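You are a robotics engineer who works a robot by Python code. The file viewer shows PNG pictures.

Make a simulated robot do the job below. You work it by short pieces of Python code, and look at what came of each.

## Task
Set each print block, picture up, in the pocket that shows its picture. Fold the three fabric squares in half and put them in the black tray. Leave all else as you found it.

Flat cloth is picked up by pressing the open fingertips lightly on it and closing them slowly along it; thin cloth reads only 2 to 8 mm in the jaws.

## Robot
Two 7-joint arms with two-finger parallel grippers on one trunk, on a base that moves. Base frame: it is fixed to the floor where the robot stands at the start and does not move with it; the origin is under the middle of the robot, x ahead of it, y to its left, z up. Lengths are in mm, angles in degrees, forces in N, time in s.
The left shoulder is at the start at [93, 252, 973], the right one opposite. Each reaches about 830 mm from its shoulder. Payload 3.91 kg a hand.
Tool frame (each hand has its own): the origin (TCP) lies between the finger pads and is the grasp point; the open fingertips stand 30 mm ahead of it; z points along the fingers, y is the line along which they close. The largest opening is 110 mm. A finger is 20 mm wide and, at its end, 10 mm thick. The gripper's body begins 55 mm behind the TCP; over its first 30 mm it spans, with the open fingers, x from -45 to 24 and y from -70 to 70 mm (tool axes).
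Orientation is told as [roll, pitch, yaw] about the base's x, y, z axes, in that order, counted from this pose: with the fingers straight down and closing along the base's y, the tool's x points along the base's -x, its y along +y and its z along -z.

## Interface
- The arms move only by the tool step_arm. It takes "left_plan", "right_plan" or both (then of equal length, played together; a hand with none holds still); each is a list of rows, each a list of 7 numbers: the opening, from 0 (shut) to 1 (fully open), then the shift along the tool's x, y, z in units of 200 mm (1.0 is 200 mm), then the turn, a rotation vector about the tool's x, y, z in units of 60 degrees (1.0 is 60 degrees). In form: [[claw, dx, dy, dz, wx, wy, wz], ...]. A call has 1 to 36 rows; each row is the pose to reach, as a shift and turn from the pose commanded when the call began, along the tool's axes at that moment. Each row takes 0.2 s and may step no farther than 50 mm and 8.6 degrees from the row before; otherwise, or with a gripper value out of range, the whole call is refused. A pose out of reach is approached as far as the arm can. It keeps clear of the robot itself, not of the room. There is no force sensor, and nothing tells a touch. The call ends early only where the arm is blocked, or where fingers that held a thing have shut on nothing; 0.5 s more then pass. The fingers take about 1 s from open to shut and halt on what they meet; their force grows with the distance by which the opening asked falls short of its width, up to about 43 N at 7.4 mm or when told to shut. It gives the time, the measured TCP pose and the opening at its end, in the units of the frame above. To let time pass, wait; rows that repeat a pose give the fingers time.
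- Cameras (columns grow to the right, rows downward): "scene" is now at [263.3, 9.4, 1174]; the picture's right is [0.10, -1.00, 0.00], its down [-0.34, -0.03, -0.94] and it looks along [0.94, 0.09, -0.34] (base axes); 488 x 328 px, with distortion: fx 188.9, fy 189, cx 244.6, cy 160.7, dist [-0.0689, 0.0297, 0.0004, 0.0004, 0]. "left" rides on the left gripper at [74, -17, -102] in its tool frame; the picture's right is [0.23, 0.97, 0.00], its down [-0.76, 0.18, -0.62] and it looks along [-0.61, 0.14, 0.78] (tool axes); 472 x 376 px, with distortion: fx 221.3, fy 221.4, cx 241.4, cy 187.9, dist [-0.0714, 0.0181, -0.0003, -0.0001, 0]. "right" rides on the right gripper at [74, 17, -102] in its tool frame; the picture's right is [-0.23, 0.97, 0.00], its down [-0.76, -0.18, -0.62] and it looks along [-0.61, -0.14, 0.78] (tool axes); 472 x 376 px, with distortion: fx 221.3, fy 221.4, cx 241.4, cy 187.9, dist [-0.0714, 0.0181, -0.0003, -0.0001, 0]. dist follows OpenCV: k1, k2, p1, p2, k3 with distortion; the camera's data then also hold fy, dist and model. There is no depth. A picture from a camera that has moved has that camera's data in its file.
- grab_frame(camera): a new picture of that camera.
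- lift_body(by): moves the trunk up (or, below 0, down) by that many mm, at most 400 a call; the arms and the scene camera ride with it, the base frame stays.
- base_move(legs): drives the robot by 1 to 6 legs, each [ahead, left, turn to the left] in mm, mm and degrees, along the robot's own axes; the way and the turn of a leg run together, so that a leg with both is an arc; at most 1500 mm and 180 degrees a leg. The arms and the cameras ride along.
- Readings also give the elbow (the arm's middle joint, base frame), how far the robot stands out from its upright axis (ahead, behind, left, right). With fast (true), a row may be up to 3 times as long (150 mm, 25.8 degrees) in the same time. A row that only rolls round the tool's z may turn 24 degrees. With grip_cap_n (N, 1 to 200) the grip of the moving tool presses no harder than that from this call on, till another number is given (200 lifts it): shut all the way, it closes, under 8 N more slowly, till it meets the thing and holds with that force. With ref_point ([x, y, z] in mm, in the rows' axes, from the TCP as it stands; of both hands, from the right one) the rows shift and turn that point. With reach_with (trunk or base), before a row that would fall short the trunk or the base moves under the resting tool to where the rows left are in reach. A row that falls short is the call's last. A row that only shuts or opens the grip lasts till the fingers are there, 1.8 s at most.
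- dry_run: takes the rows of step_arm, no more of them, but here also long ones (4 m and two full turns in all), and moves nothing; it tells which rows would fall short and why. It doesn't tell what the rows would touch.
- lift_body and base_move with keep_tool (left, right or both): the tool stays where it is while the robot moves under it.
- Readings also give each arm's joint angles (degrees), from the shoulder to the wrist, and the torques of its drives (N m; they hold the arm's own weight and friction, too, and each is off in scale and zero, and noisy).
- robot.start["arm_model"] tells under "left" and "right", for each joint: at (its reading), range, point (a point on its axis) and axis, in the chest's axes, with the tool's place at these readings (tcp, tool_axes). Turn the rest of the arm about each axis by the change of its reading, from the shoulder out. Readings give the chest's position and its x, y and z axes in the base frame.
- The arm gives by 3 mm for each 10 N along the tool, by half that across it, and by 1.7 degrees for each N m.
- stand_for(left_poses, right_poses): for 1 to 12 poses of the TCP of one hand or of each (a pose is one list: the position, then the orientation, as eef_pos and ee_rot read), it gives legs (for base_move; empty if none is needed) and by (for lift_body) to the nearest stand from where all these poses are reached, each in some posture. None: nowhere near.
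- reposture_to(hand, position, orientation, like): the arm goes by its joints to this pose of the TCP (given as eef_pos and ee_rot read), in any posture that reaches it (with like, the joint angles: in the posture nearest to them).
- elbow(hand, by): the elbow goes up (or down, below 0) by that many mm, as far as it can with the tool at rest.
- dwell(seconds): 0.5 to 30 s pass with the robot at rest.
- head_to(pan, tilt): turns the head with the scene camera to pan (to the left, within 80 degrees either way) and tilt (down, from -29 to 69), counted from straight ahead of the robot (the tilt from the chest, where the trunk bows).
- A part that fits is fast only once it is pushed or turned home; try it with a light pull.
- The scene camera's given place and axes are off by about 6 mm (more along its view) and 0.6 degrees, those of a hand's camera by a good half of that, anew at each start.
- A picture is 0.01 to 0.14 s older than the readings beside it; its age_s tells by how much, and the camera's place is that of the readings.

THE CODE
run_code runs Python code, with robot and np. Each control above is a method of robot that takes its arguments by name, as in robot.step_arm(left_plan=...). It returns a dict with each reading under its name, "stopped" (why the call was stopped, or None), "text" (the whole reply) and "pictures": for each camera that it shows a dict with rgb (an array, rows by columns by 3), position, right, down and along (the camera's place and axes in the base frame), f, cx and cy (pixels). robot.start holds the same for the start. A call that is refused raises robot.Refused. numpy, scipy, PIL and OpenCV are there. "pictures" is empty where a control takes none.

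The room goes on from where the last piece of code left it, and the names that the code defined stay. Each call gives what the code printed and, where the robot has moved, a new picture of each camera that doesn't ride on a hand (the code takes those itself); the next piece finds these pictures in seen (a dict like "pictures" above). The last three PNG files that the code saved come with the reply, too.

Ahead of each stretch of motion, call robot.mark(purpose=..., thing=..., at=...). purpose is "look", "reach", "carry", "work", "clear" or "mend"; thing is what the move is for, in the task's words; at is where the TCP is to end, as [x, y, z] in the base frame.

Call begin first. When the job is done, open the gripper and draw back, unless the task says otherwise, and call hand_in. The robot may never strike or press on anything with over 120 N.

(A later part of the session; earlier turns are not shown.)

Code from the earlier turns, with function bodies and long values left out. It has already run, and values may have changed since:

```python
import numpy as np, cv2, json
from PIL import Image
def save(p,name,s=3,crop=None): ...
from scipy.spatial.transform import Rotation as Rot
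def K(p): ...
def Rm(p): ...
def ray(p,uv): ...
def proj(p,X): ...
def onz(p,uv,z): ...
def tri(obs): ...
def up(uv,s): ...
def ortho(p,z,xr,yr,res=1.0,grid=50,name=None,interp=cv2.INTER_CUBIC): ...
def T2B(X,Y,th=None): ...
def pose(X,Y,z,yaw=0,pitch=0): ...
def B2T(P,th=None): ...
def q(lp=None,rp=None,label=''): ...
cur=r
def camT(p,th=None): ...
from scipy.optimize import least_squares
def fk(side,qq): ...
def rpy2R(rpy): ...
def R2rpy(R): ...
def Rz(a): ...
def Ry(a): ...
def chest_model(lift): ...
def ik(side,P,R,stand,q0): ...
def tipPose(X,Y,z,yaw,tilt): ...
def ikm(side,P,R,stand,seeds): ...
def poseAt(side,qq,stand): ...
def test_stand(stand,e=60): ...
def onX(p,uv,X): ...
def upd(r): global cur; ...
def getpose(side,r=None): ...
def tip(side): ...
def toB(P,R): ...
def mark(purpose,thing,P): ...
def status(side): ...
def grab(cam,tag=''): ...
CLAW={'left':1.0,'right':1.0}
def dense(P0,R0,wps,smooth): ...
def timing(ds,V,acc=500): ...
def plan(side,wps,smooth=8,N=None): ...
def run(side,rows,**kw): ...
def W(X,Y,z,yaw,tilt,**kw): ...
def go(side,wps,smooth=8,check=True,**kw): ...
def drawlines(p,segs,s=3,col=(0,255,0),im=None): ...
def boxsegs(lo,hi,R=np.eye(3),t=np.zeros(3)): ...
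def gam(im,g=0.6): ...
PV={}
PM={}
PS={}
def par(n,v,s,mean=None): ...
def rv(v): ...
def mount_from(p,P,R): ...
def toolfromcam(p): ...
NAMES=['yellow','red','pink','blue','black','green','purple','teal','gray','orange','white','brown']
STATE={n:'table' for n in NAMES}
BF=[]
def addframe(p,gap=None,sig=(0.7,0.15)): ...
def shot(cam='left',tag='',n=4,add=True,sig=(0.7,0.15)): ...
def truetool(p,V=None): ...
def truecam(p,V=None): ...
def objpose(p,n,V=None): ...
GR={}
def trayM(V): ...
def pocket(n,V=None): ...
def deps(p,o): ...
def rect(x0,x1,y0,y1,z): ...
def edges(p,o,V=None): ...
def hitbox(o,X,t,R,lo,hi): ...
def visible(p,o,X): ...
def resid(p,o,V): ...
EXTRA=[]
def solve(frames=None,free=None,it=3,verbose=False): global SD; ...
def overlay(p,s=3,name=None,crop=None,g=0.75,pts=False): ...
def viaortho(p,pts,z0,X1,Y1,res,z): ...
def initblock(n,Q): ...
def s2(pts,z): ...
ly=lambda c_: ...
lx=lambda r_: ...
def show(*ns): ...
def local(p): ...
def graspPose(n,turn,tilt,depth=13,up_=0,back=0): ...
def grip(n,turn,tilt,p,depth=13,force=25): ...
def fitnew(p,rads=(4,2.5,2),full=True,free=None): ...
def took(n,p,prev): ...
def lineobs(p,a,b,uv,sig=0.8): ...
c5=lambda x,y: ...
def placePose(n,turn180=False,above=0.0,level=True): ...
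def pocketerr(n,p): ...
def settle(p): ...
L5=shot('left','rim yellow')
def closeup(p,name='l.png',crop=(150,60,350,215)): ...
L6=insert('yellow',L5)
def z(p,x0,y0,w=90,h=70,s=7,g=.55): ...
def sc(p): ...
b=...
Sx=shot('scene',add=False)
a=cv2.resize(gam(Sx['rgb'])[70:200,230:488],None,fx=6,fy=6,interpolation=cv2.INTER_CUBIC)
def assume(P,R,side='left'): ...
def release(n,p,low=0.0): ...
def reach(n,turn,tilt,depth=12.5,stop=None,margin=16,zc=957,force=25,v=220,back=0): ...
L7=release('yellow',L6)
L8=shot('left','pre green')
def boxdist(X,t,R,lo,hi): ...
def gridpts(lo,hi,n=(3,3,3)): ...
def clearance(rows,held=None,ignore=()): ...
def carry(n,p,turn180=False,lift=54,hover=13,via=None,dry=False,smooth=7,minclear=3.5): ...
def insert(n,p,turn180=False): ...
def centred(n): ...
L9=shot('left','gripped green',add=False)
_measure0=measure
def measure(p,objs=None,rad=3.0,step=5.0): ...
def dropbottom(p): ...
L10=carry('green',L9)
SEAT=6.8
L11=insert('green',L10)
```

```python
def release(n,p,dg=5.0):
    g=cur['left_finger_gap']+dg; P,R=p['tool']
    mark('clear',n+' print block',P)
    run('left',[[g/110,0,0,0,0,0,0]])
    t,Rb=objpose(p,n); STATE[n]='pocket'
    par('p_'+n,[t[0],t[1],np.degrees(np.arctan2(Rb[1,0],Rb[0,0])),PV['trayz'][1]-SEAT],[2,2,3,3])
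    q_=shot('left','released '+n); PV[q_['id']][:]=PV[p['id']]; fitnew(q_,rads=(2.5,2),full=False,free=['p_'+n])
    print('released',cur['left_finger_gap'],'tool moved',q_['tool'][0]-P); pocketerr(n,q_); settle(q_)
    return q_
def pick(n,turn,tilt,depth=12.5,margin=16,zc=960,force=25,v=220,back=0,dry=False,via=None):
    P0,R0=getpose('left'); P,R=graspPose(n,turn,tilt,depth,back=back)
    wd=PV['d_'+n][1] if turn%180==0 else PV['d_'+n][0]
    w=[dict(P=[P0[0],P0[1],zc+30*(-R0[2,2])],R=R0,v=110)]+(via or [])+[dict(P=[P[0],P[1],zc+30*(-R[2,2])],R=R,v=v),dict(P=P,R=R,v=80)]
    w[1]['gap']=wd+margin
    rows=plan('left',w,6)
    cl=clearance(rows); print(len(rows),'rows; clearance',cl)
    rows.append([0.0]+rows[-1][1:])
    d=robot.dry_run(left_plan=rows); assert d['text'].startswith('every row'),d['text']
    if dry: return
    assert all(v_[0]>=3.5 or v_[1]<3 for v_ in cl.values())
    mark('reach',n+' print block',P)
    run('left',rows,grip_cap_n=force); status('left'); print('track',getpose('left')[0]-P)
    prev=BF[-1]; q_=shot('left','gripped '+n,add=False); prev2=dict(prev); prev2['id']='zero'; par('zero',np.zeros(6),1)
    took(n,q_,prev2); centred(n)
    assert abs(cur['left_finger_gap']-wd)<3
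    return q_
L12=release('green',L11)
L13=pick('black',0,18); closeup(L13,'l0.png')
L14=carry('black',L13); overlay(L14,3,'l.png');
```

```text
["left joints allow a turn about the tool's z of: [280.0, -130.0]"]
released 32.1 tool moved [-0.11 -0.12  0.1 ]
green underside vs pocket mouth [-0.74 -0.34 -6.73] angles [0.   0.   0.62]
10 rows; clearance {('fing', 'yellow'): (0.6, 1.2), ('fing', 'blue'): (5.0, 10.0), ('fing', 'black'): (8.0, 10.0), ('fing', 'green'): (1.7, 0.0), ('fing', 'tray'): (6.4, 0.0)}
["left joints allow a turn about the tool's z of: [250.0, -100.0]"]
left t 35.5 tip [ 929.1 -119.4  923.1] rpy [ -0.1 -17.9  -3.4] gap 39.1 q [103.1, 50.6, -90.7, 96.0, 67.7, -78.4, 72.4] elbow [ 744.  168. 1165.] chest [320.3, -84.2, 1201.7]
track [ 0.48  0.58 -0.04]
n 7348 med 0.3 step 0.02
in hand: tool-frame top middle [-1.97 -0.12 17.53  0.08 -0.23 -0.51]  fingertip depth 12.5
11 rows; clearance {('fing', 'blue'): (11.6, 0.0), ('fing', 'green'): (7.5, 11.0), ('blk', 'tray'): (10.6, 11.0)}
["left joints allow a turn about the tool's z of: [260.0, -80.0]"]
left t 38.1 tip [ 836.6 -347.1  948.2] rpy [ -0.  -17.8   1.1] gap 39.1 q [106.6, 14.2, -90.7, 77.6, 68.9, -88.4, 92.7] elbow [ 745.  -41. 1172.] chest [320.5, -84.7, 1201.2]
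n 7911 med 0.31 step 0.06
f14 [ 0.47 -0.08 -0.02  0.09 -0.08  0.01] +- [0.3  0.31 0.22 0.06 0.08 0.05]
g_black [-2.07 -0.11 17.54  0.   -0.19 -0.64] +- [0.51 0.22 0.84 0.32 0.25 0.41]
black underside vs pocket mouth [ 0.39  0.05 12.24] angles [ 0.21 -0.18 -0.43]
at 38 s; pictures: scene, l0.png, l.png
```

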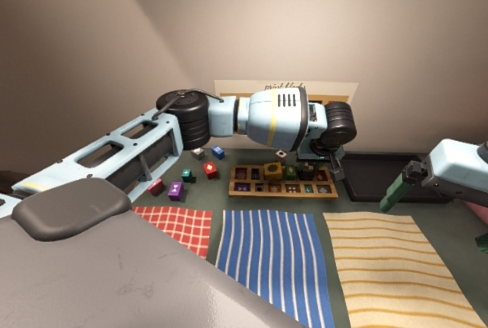

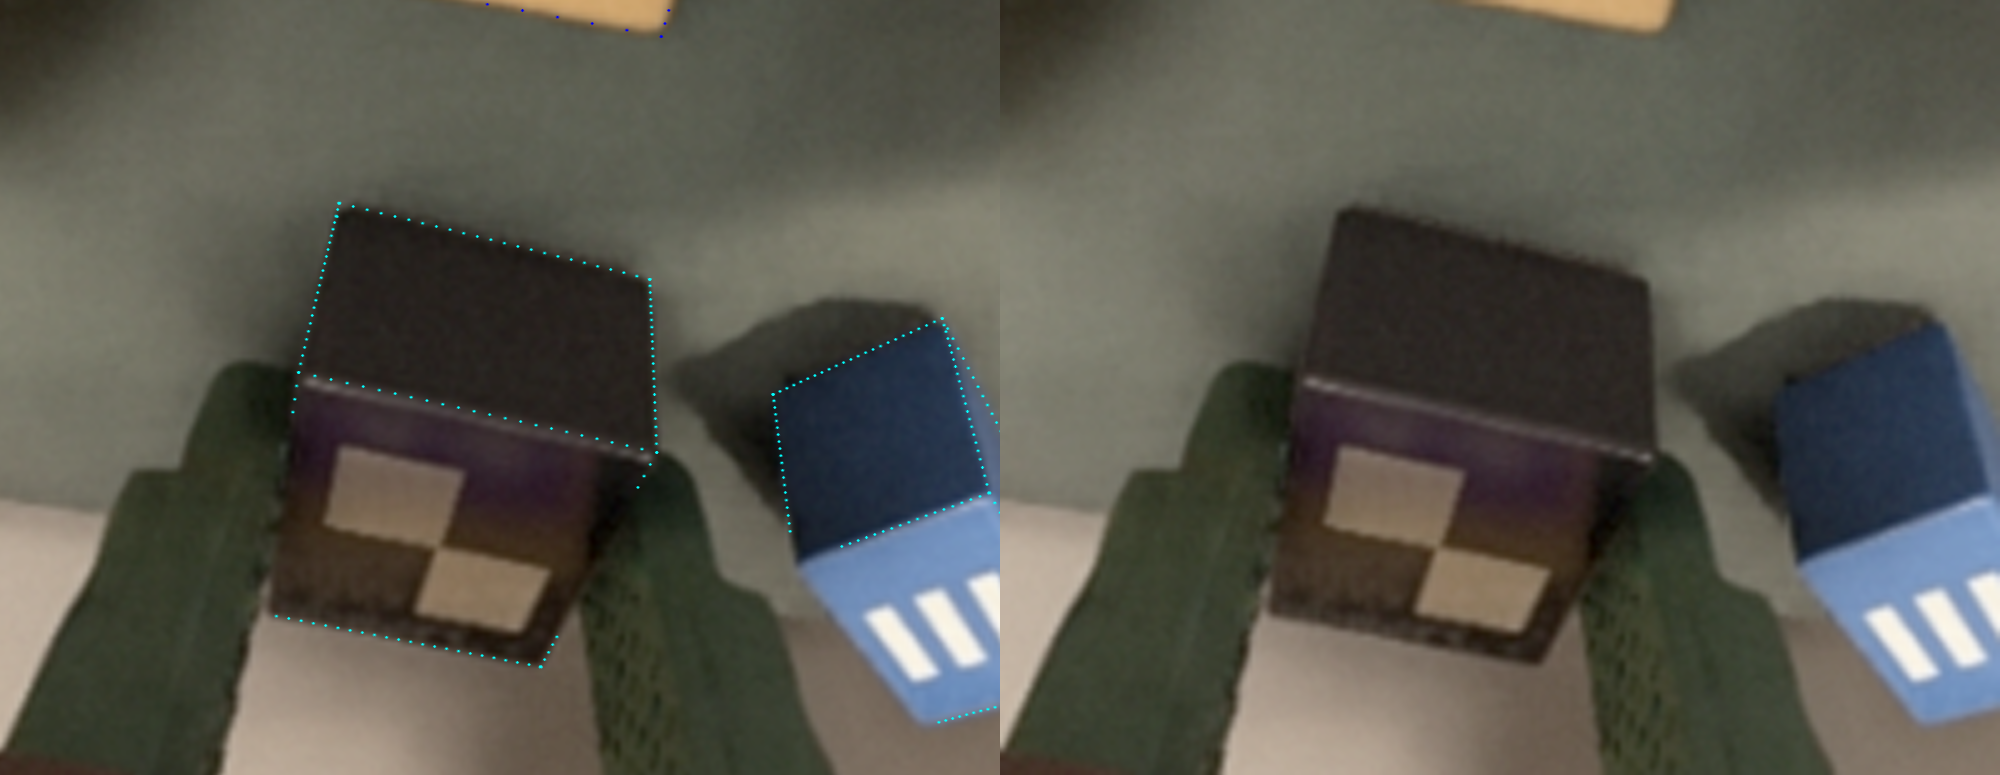

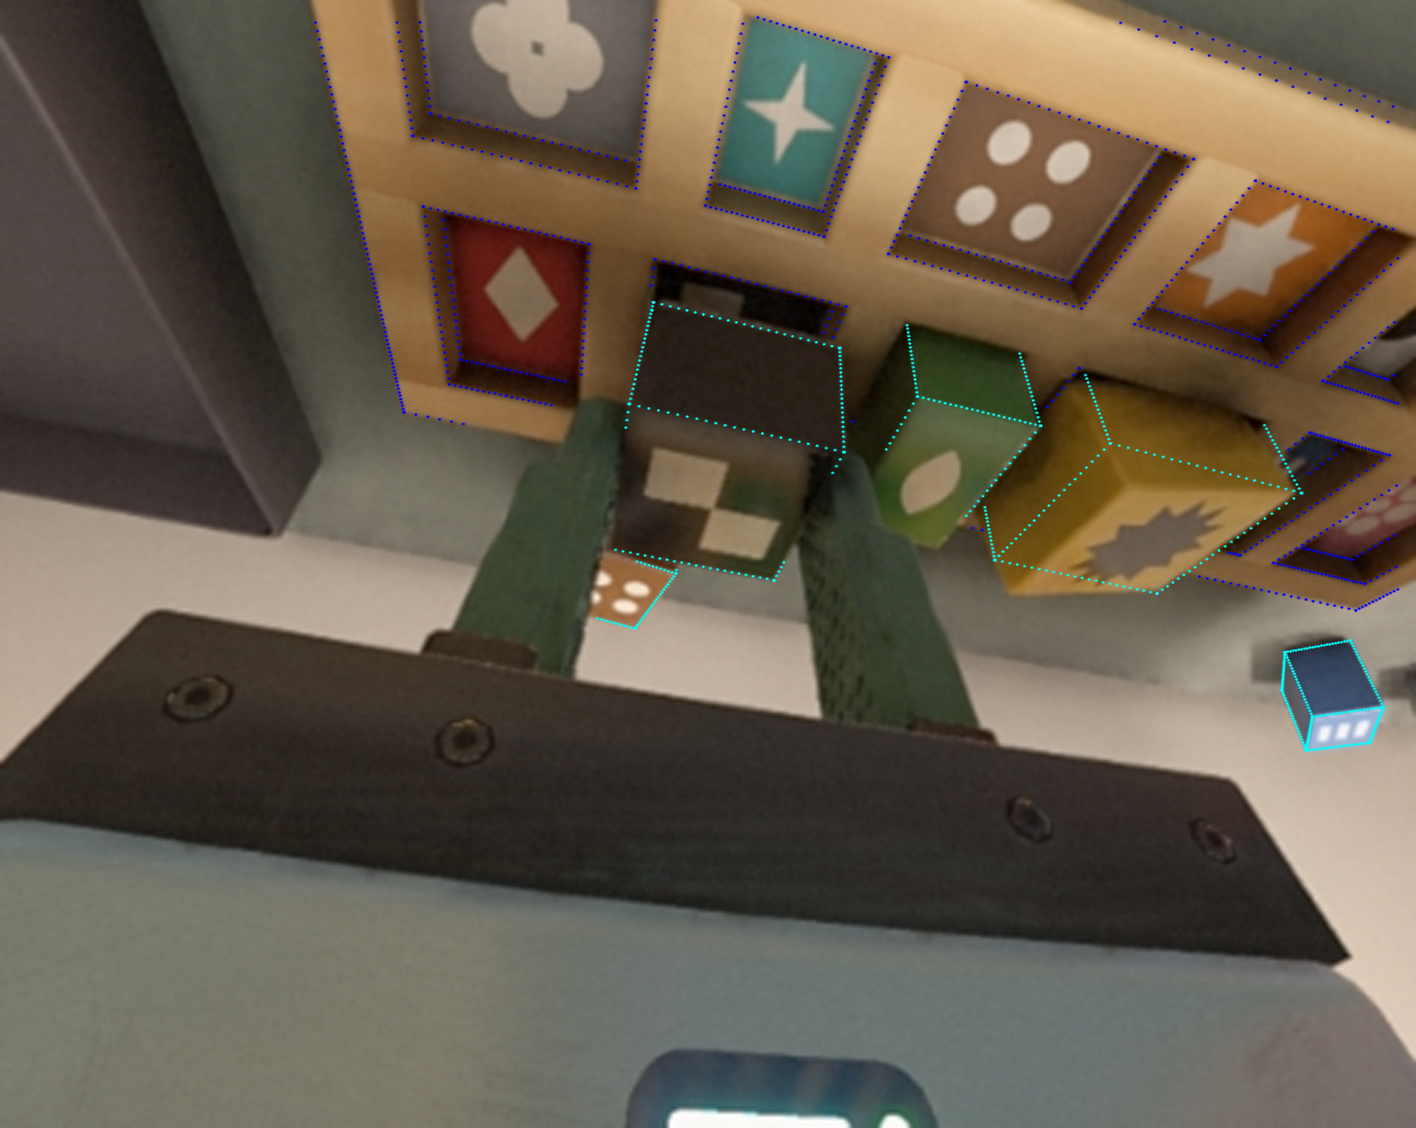

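```python
STATE['yellow']='skip'
for p_ in (L13,L14):
    p_['state']['yellow']='skip'; p_['obs'].pop('yellow',None); p_['obs'].pop('Kyellow',None)
L14['masks']=[[(325,122),(440,135),(440,170),(385,203),(325,203)]]
fitnew(L14,rads=(2,),free=['g_black']); pocketerr('black',L14)
L15=insert('black',L14); closeup(L15,'l0.png')
a=cv2.resize(gam(L14['rgb'],.6)[100:220,290:472],None,fx=6,fy=6,interpolation=cv2.INTER_CUBIC); b=cv2.resize(gam(L15['rgb'],.6)[110:230,290:472],None,fx=6,fy=6,interpolation=cv2.INTER_CUBIC)
Image.fromarray(np.vstack([a,b])).save('l.png')
Sx=shot('scene',add=False); Image.fromarray(cv2.resize(gam(Sx['rgb'],.6)[150:205,222:345],None,fx=10,fy=10,interpolation=cv2.INTER_CUBIC)).save('s.png')
```

```text
n 7865 med 0.31 step 0.01
black underside vs pocket mouth [ 0.38  0.04 12.24] angles [ 0.21 -0.17 -0.45]
Traceback (most recent call last):
  File "code39", line 7, in <module>
    L15=insert('black',L14); closeup(L15,'l0.png')
  File "code35", line 40, in insert
    rows=plan('left',w,1.0); print('clearance',{k:v for k,v in clearance(rows,n).items() if k!=('blk','tray')})
                                                               ~~~~~~~~~^^^^^^^^
  File "code35", line 9, in clearance
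    boxes={n:(*objpose(st,n),[-PV['d_'+n][0]/2,-PV['d_'+n][1]/2,-30],[PV['d_'+n][0]/2,PV['d_'+n][1]/2,0]) for n in NAMES if STATE[n]!='hand' and n not in ignore}
             ^^^^^^^^^^^^^^^^^^^^^^^^^^^^^^^^^^^^^^^^^^^^^^^^^^^^^^^^^^^^^^^^^^^^^^^^^^^^^^^^^^^^^^^^^^^^
TypeError: Value after * must be an iterable, not NoneType
at 38 s; pictures: none, as the robot has not moved
```

```python
_clear0=clearance
def clearance(rows,held=None,ignore=()): return _clear0(rows,held,tuple(ignore)+tuple(n for n in NAMES if STATE[n]=='skip'))
L15=insert('black',L14); closeup(L15,'l0.png')
a=cv2.resize(gam(L14['rgb'],.6)[100:220,290:472],None,fx=6,fy=6,interpolation=cv2.INTER_CUBIC); b=cv2.resize(gam(L15['rgb'],.6)[110:230,290:472],None,fx=6,fy=6,interpolation=cv2.INTER_CUBIC)
Image.fromarray(np.vstack([a,b])).save('l.png')
Sx=shot('scene',add=False); Image.fromarray(cv2.resize(gam(Sx['rgb'],.6)[150:205,222:345],None,fx=10,fy=10,interpolation=cv2.INTER_CUBIC)).save('s.png')
```

```text
clearance {('fing', 'green'): (6.1, 1.4), ('fing', 'tray'): (7.7, 4.0)}
["left joints allow a turn about the tool's z of: [270.0, -80.0]"]
track [0.19 0.45 0.16] f [ 0.17 -0.07  0.2   0.   -0.12 -0.04]
black underside vs pocket mouth [ 0.09  0.18 -6.37] angles [-0.38 -0.26  0.04]
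at 39 s; pictures: scene, l0.png, l.png, s.png
```

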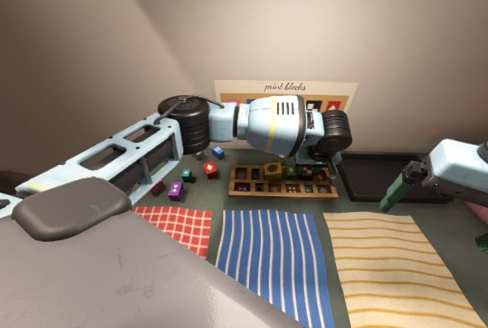

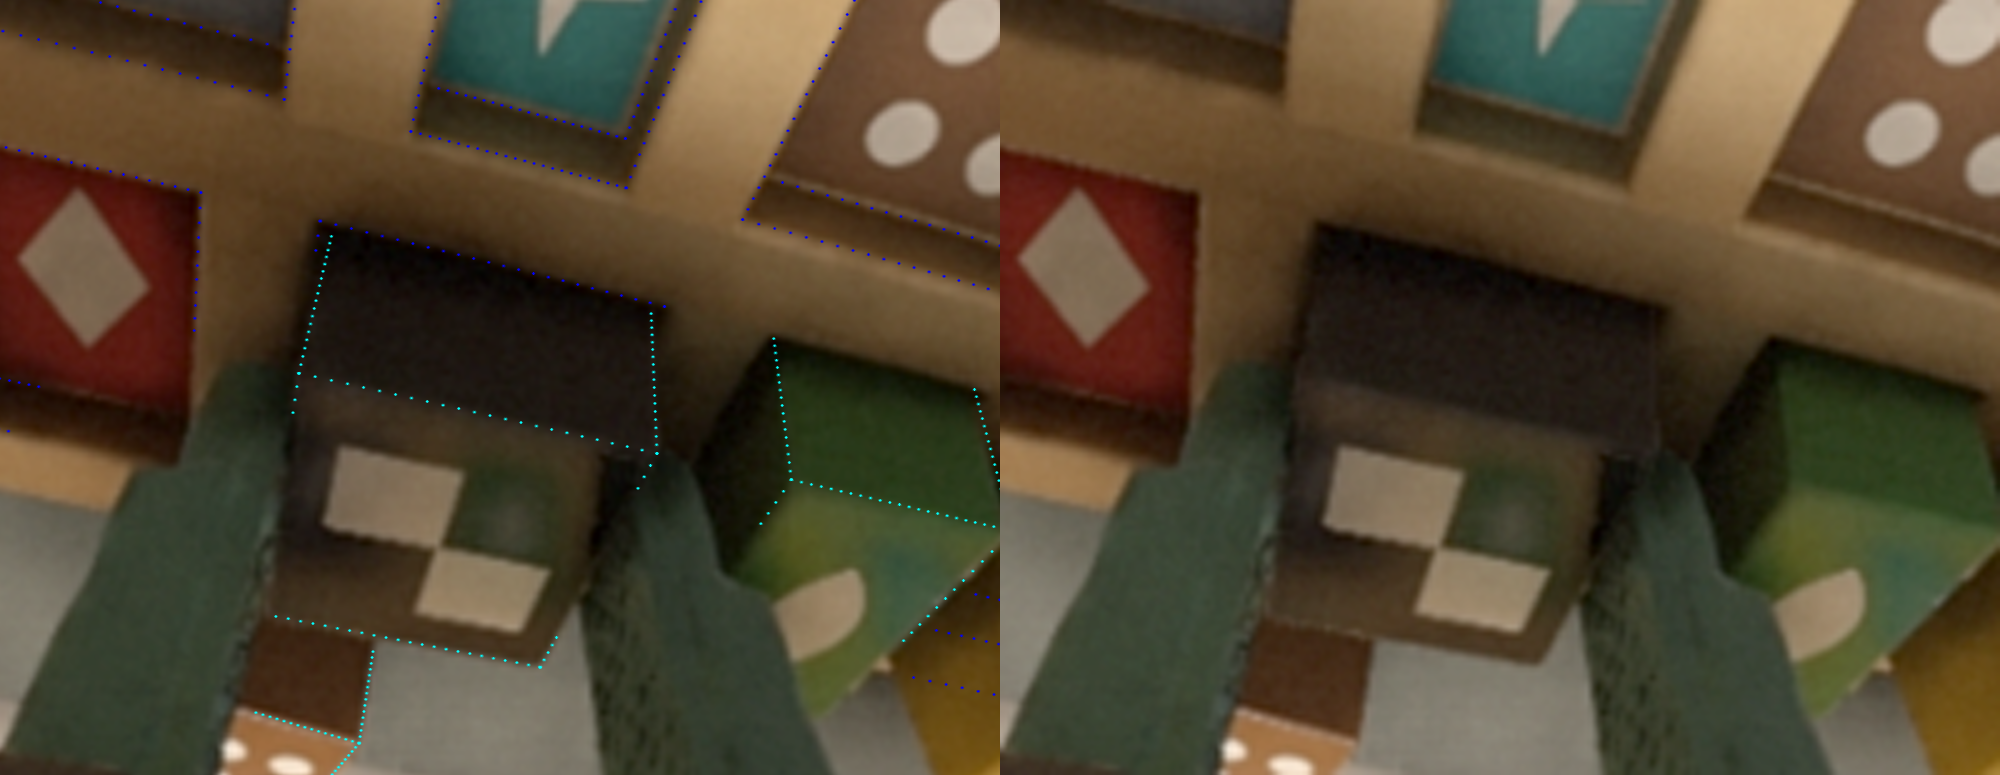

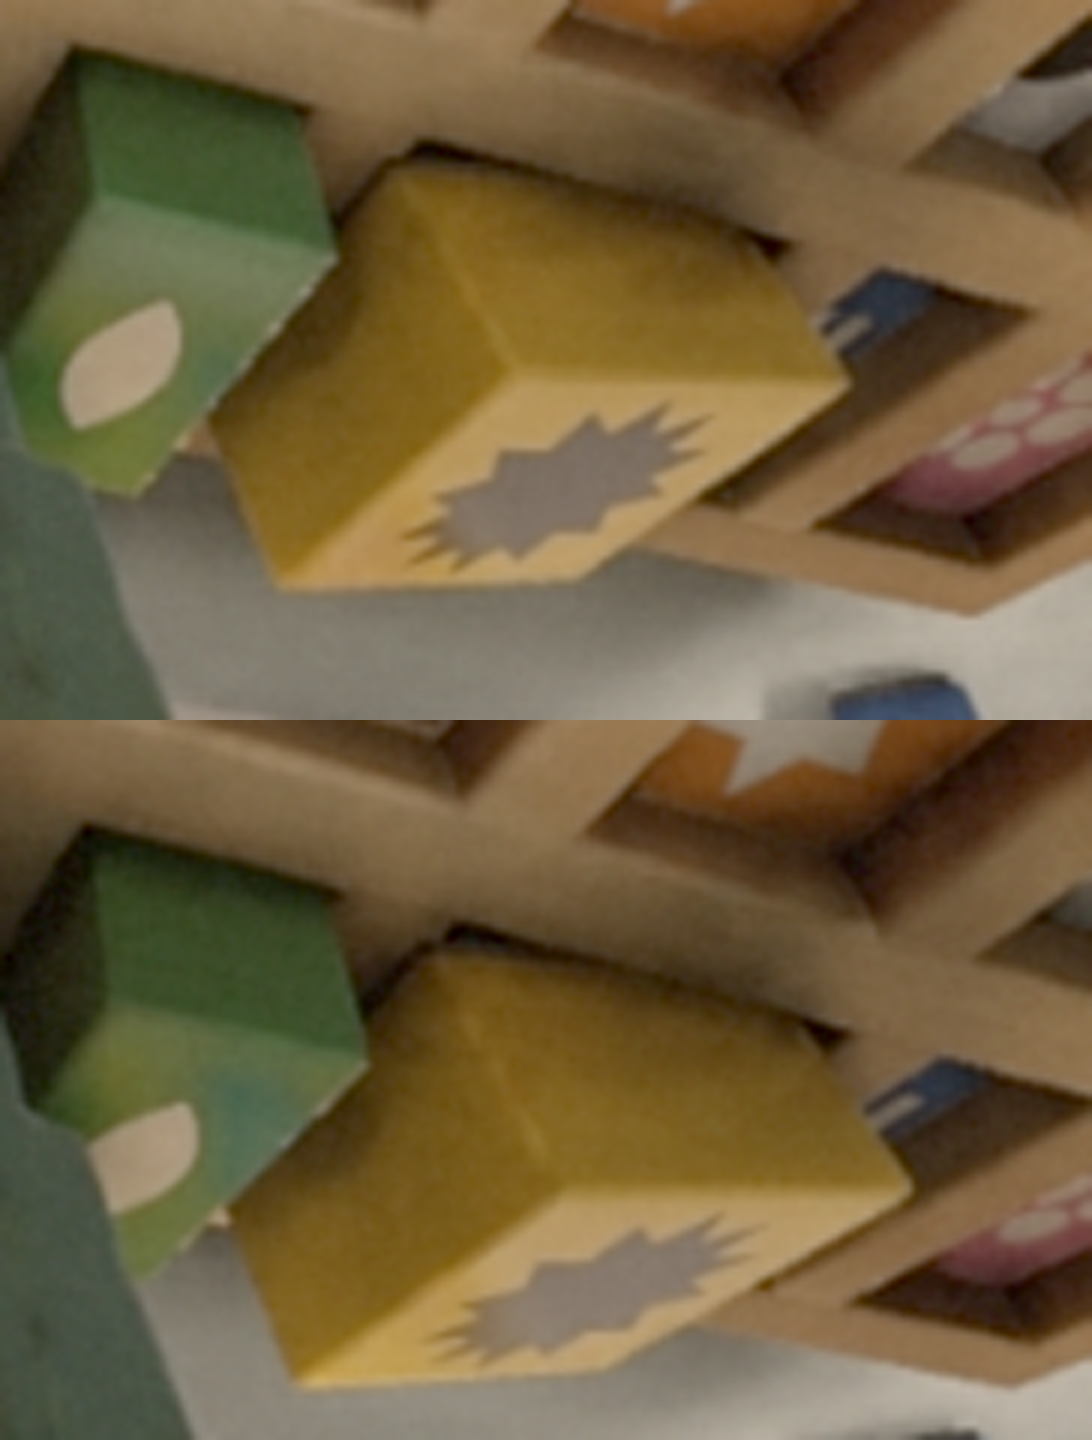

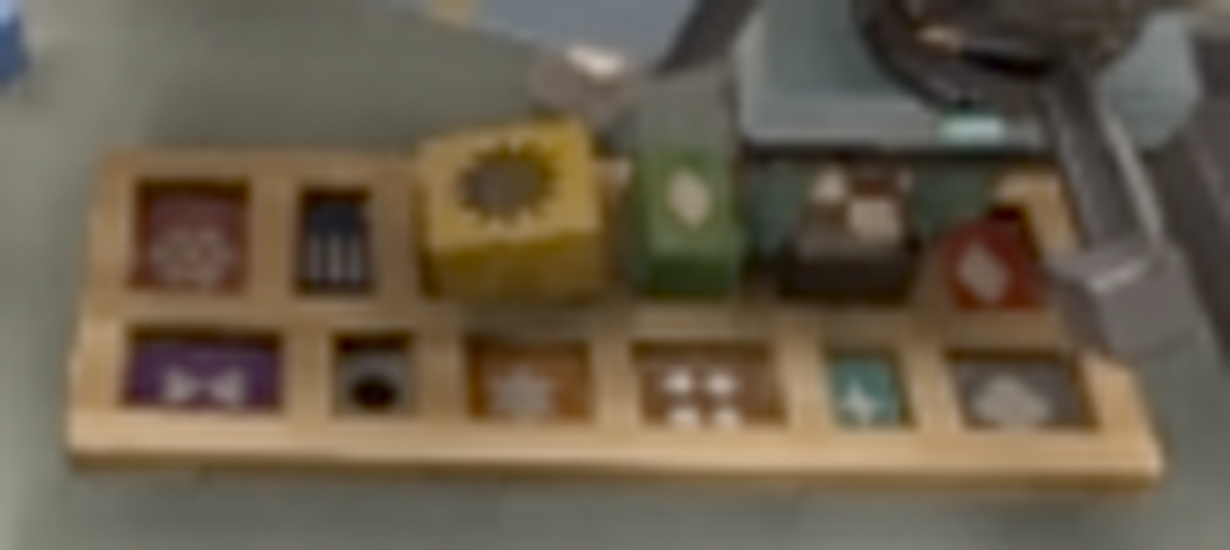

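```python
d=PV['d_yellow']; a,b=d[0]/2,d[1]/2
Mp=np.array([(-a,-b,0),(-a,b,0),(a,b,0),(a,-b,0),(-a,-b,-30)])
o14=up([(515,375),(850,382),(578,580),(277,590),(390,168)],6)+[290,100]; o15=up([(565,468),(912,472),(608,645),(297,667),(435,232)],6)+[290,110]
def f(x):
    X=Mp@Rot.from_euler('xyz',x[3:],degrees=True).as_matrix().T+x[:3]
    return np.r_[(proj(truecam(L14),X)-o14).ravel(),(proj(truecam(L15),X)-o15).ravel()]
s=least_squares(f,[833,-241,945,-8,0,0]); YX=s.x; print(YX,s.fun)
YR=Rot.from_euler('xyz',YX[3:],degrees=True).as_matrix()
tt,Rt=trayM(PV); print((np.array([(x,y,z_) for z_ in (0,-30) for x in (-a,a) for y in (-b,b)])@YR.T+YX[:3]-tt)@Rt,pocket('yellow'),PV['p_green'],PV['d_green'])
```

```text
[ 835.34 -237.34  945.14  -13.12   -0.04    1.26] [ 0.32 -0.63  0.64 -0.14 -0.41 -0.05  0.27  0.15  1.3   0.45 -0.88  0.14  0.32 -0.81 -0.53  0.32 -0.57 -0.14 -0.46  0.73]
[[ 7.9   1.78 32.17]
 [ 7.43 52.33 20.39]
 [53.94  2.22 32.2 ]
 [53.47 52.77 20.42]
 [ 7.98 -5.03  2.96]
 [ 7.51 45.52 -8.83]
 [54.03 -4.59  2.99]
 [53.56 45.96 -8.8 ]] (np.float64(4.757508208254677), np.float64(52.7696098278025), np.float64(-3.827537188306723), np.float64(50.55211575637264)) [ 833.12 -297.51    1.4     3.39] [45.24 27.73  0.08]
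at 39 s; pictures: none, as the robot has not moved
```

```python
def rowposes(rows,side='left'):
    P0,R0=getpose(side); return [(P0+R0@np.array(r_[1:4])*200,R0@rv(np.array(r_[4:])*60)) for r_ in rows]
def lateopen(rows,gap,zclear=948):
    ps=rowposes(rows); k=next(i for i,(P,R) in enumerate(ps) if (P+30*R[:,2])[2]-10*abs(R[2,0])>=zclear)
    for i,r_ in enumerate(rows): r_[0]=CLAW['left'] if i<k+2 else gap/110
    return k+2
L16=release('black',L15)
P0,R0=getpose('left')
Rg=YR@rpy2R([0,-10,0]); tipg=YX[:3]+YR@np.array([1,0,-10.5]); Pg=tipg-30*Rg[:,2]
Pu=Pg+YR[:,2]*30
w=[dict(P=P0+[0,0,42],R=R0,v=90),dict(P=Pu+[0,0,4],R=Rg,v=130),dict(P=Pg+YR[:,2]*20,R=Rg,v=70)]
rows=plan('left',w,4); k=lateopen(rows,62); print(k,len(rows),clearance(rows))
print([np.round(P+30*R[:,2]) for P,R in rowposes(rows)])
print(robot.dry_run(left_plan=rows)['text'])
mark('mend','yellow print block',Pg)
run('left',rows); status('left')
L17=shot('left','above tilted yellow'); L17['masks']=[[(185,90),(310,110),(310,215),(185,215)]]; fitnew(L17,full=False)
c=truecam(L17); im=drawlines(c,boxsegs([-a,-b,-30],[a,b,0],YR,YX[:3]),3,(255,0,0),overlay(L17,3)); Image.fromarray(im).save('l.png'); print(PV[L17['id']])
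```

```text
["left joints allow a turn about the tool's z of: [270.0, -80.0]"]
released 44.0 tool moved [ 0.01 -0.03 -0.09]
black underside vs pocket mouth [-0.23  0.15 -6.9 ] angles [ 0.    0.   -0.78]
3 9 {('fing', 'black'): (1.6, 0.0), ('fing', 'green'): (3.3, 0.0), ('fing', 'tray'): (7.6, 0.0)}
[array([ 836., -347.,  942.]), array([ 836., -347.,  959.]), array([ 836., -339.,  971.]), array([ 836., -316.,  971.]), array([ 836., -293.,  970.]), array([ 836., -270.,  969.]), array([ 836., -247.,  968.]), array([ 836., -234.,  963.]), array([ 836., -235.,  954.])]
every row is in reach
["left joints allow a turn about the tool's z of: [260.0, -80.0]"]
left t 42.1 tip [ 835.8 -235.6  954.3] rpy [-13.1  -9.5   3.6] gap 62.0 q [102.7, 41.7, -84.3, 102.6, 74.6, -78.9, 91.4] elbow [ 757.  118. 1159.] chest [321.1, -84.6, 1200.3]
[-0.34 -0.37 -0.24  0.08  0.09  0.02]
at 42 s; pictures: scene, l.png
```

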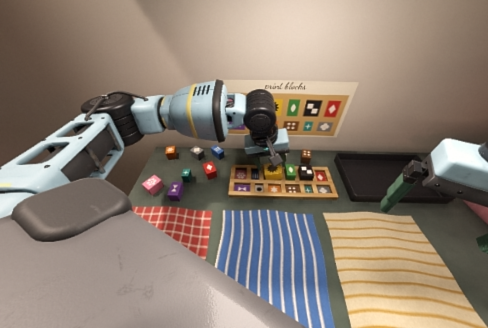

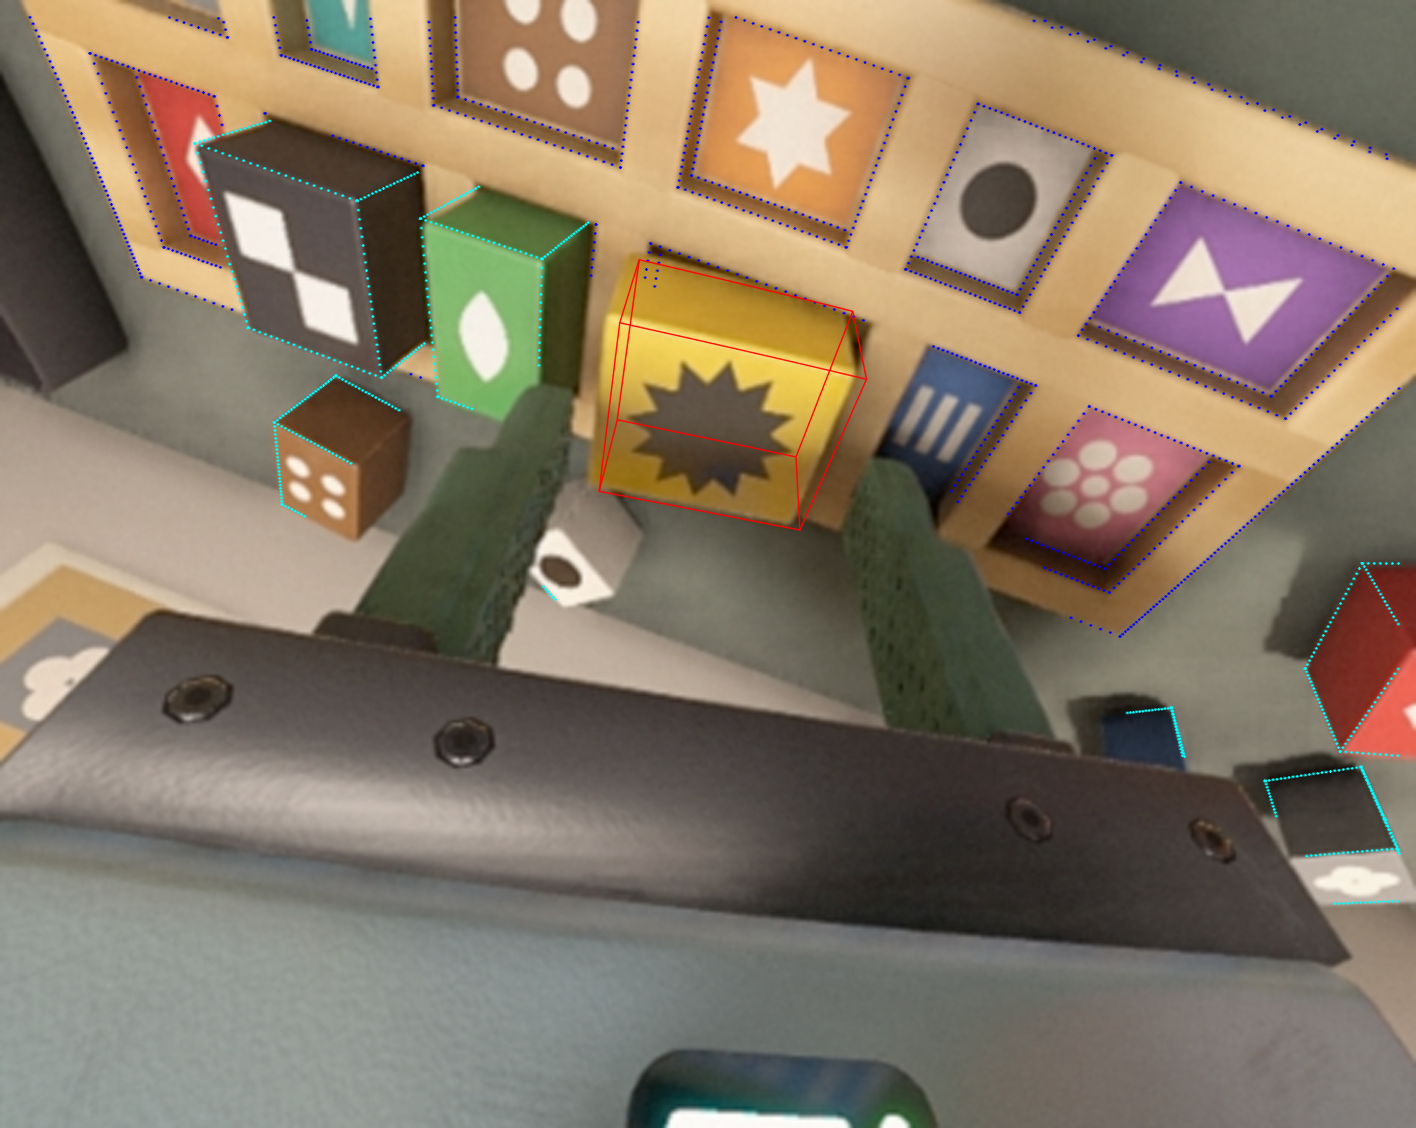

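```python
o17=up([(607,319),(857,373),(794,523),(589,482),(632,258)],3)
def f(x):
    X=Mp@Rot.from_euler('xyz',x[3:],degrees=True).as_matrix().T+x[:3]
    return np.r_[(proj(truecam(L14),X)-o14).ravel(),(proj(truecam(L15),X)-o15).ravel(),(proj(truecam(L17),X)-o17).ravel()]
s=least_squares(f,YX); YX=s.x; print(YX,s.fun)
YR=Rot.from_euler('xyz',YX[3:],degrees=True).as_matrix()
settle(L17)
Rg=YR@rpy2R([0,-10,0]); tipg=YX[:3]+YR@np.array([1,0,-10.5]); Pg=tipg-30*Rg[:,2]; Pg,Rg=local(L17)(Pg,Rg)
rows=plan('left',[dict(P=Pg+YR[:,2]*14,R=Rg,v=40),dict(P=Pg,R=Rg,v=50)],2); cl=clearance(rows); print(cl)
assert min(v[0] for v in cl.values())>2
rows.append([0.0]+rows[-1][1:]); run('left',rows,grip_cap_n=25); status('left')
L18=shot('left','regripped yellow',add=False); STATE['yellow']='hand'
# a new hold: keep the old one under another name
def rename(old,new):
    PV[new]=PV[old].copy();PM[new]=PM[old].copy();PS[new]=PS[old].copy()
for p_ in BF:
    if p_['state']['yellow'] in ('hand','pocket'):
        p_['state']['yellow']='skip'; p_['obs'].pop('yellow',None)
EXTRA[:]=[e for e in EXTRA if 'g_yellow' not in e[0]]
addframe(L18,cur['left_finger_gap']); PV[L18['id']][:]=PV[L17['id']]
P,R=truetool(L18); GR['yellow']=rpy2R([0,-10,0]).T; par('g_yellow',np.r_[R.T@(YX[:3]-P),0,0,0],[1.5,2,1.5,1,1,1]); centred('yellow')
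fitnew(L18,free=['g_yellow'],full=False); show('g_yellow'); pocketerr('yellow',L18); closeup(L18)
```

```text
[ 834.13 -239.05  946.34  -13.37    0.43    1.22] [ 0.07 -0.56  1.07 -0.37 -0.72 -0.25 -0.54  0.23  0.85 -0.22 -1.04  0.61  0.93 -0.74 -0.79  0.3  -1.39  0.19 -0.84  0.32  0.79 -0.58  1.    0.24  0.02  1.02  0.68  1.9
 -0.66 -1.67]
{('fing', 'green'): (2.9, 3.0), ('fing', 'tray'): (6.4, 3.0)}
["left joints allow a turn about the tool's z of: [260.0, -80.0]"]
left t 44.0 tip [ 835.1 -241.1  935.7] rpy [-13.9  -9.5   3.8] gap 51.1 q [100.5, 41.1, -84.7, 102.1, 72.4, -76.6, 91.8] elbow [ 757.  116. 1149.] chest [321.1, -84.4, 1200.3]
g_yellow [-1.25  0.02 19.98  1.16 -0.15 -0.22] +- [0.28 0.16 0.49 0.6  0.38 0.44]
yellow underside vs pocket mouth [ 0.53 -4.26 -2.32] angles [-12.49   0.09   0.49]
at 44 s; pictures: scene, l.png
```

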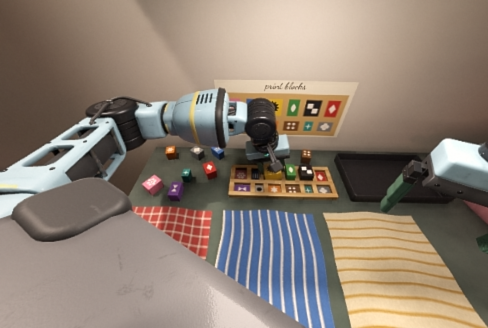

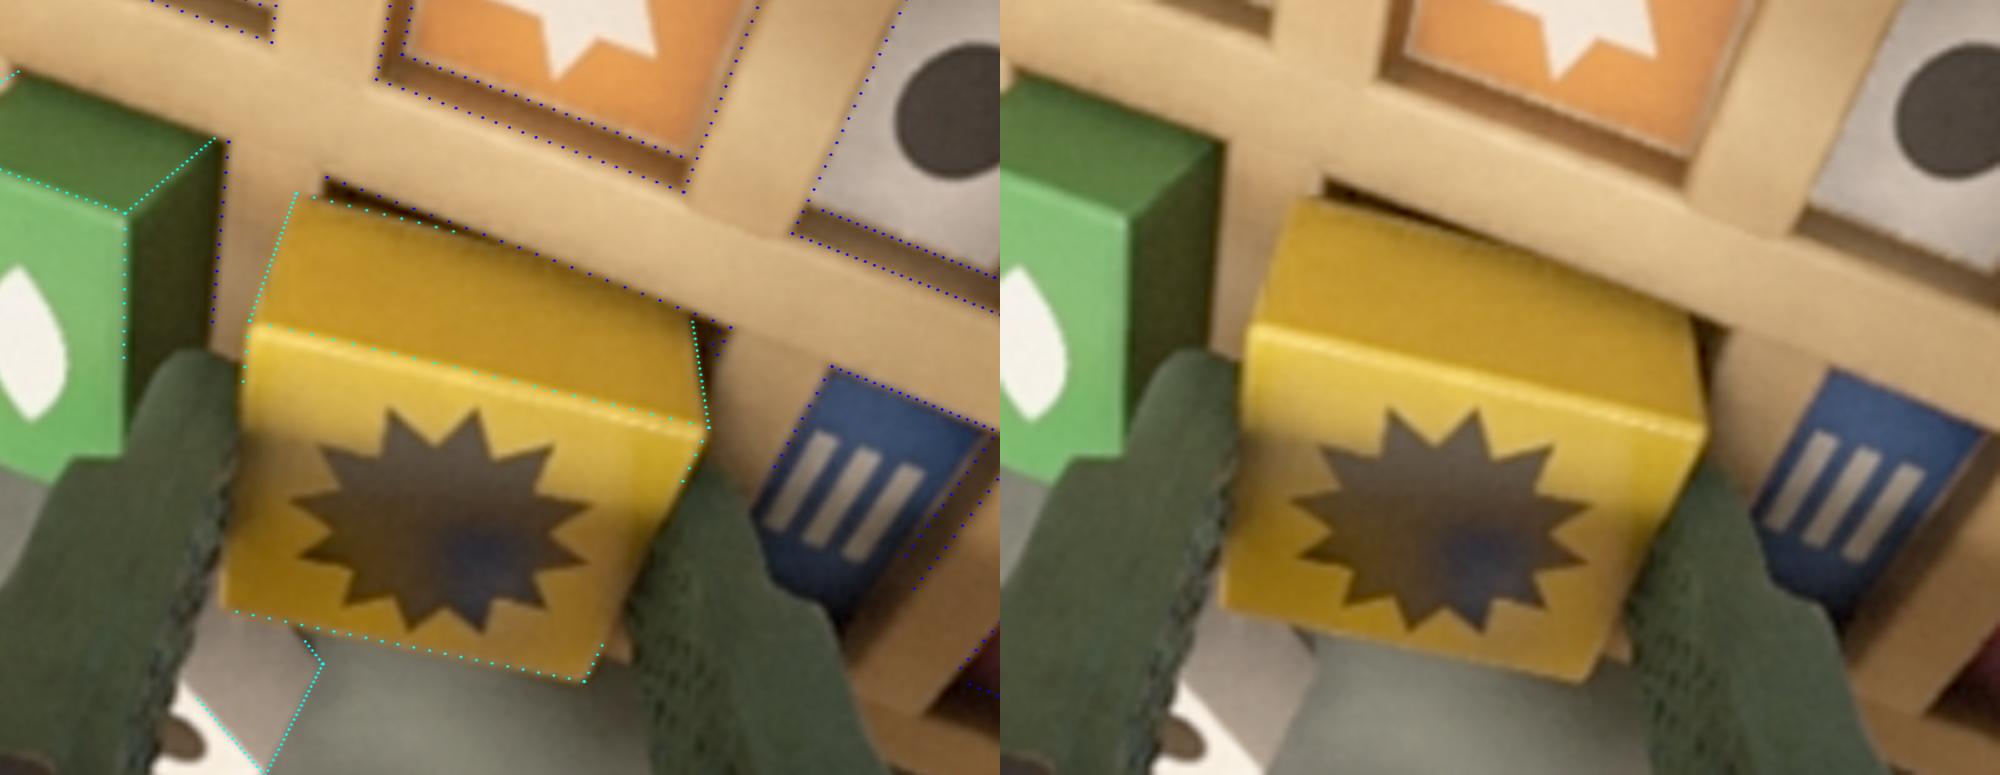

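```python
settle(L18); P0,R0=getpose('left'); P,R=local(L18)(*placePose('yellow',above=9))
rows=plan('left',[dict(P=P0+[0,0,8],R=R0,v=40),dict(P=P,R=R,v=90)],3); print(clearance(rows,'yellow'))
mark('mend','yellow print block',placePose('yellow',above=-SEAT)[0])
run('left',rows)
L19=shot('left','hover yellow 2'); fitnew(L19,free=['g_yellow']); show('g_yellow'); b_,e_=pocketerr('yellow',L19); closeup(L19,'l0.png')
assert np.abs(b_[:2]).max()<2.5
L20=insert('yellow',L19); closeup(L20)
```

```text
{('fing', 'green'): (7.5, 0.0), ('fing', 'tray'): (7.4, 0.0), ('blk', 'tray'): (0.0, 0.0)}
["left joints allow a turn about the tool's z of: [260.0, -80.0]"]
n 10557 med 0.3 step 0.04
g_yellow [-1.19  0.06 19.69  1.01 -0.44 -0.14] +- [0.49 0.22 0.76 0.48 0.35 0.36]
yellow underside vs pocket mouth [1.34 0.29 8.94] angles [ 0.06 -0.47  0.09]
clearance {('fing', 'green'): (6.3, 3.0), ('fing', 'tray'): (10.6, 3.0)}
["left joints allow a turn about the tool's z of: [260.0, -80.0]"]
track [ 0.17  0.6  -0.34] f [ 0.08  0.03  0.07  0.05  0.02 -0.01]
yellow underside vs pocket mouth [-0.04  0.53 -6.98] angles [-0.03  0.13  0.15]
at 47 s; pictures: scene, l0.png, l.png
```

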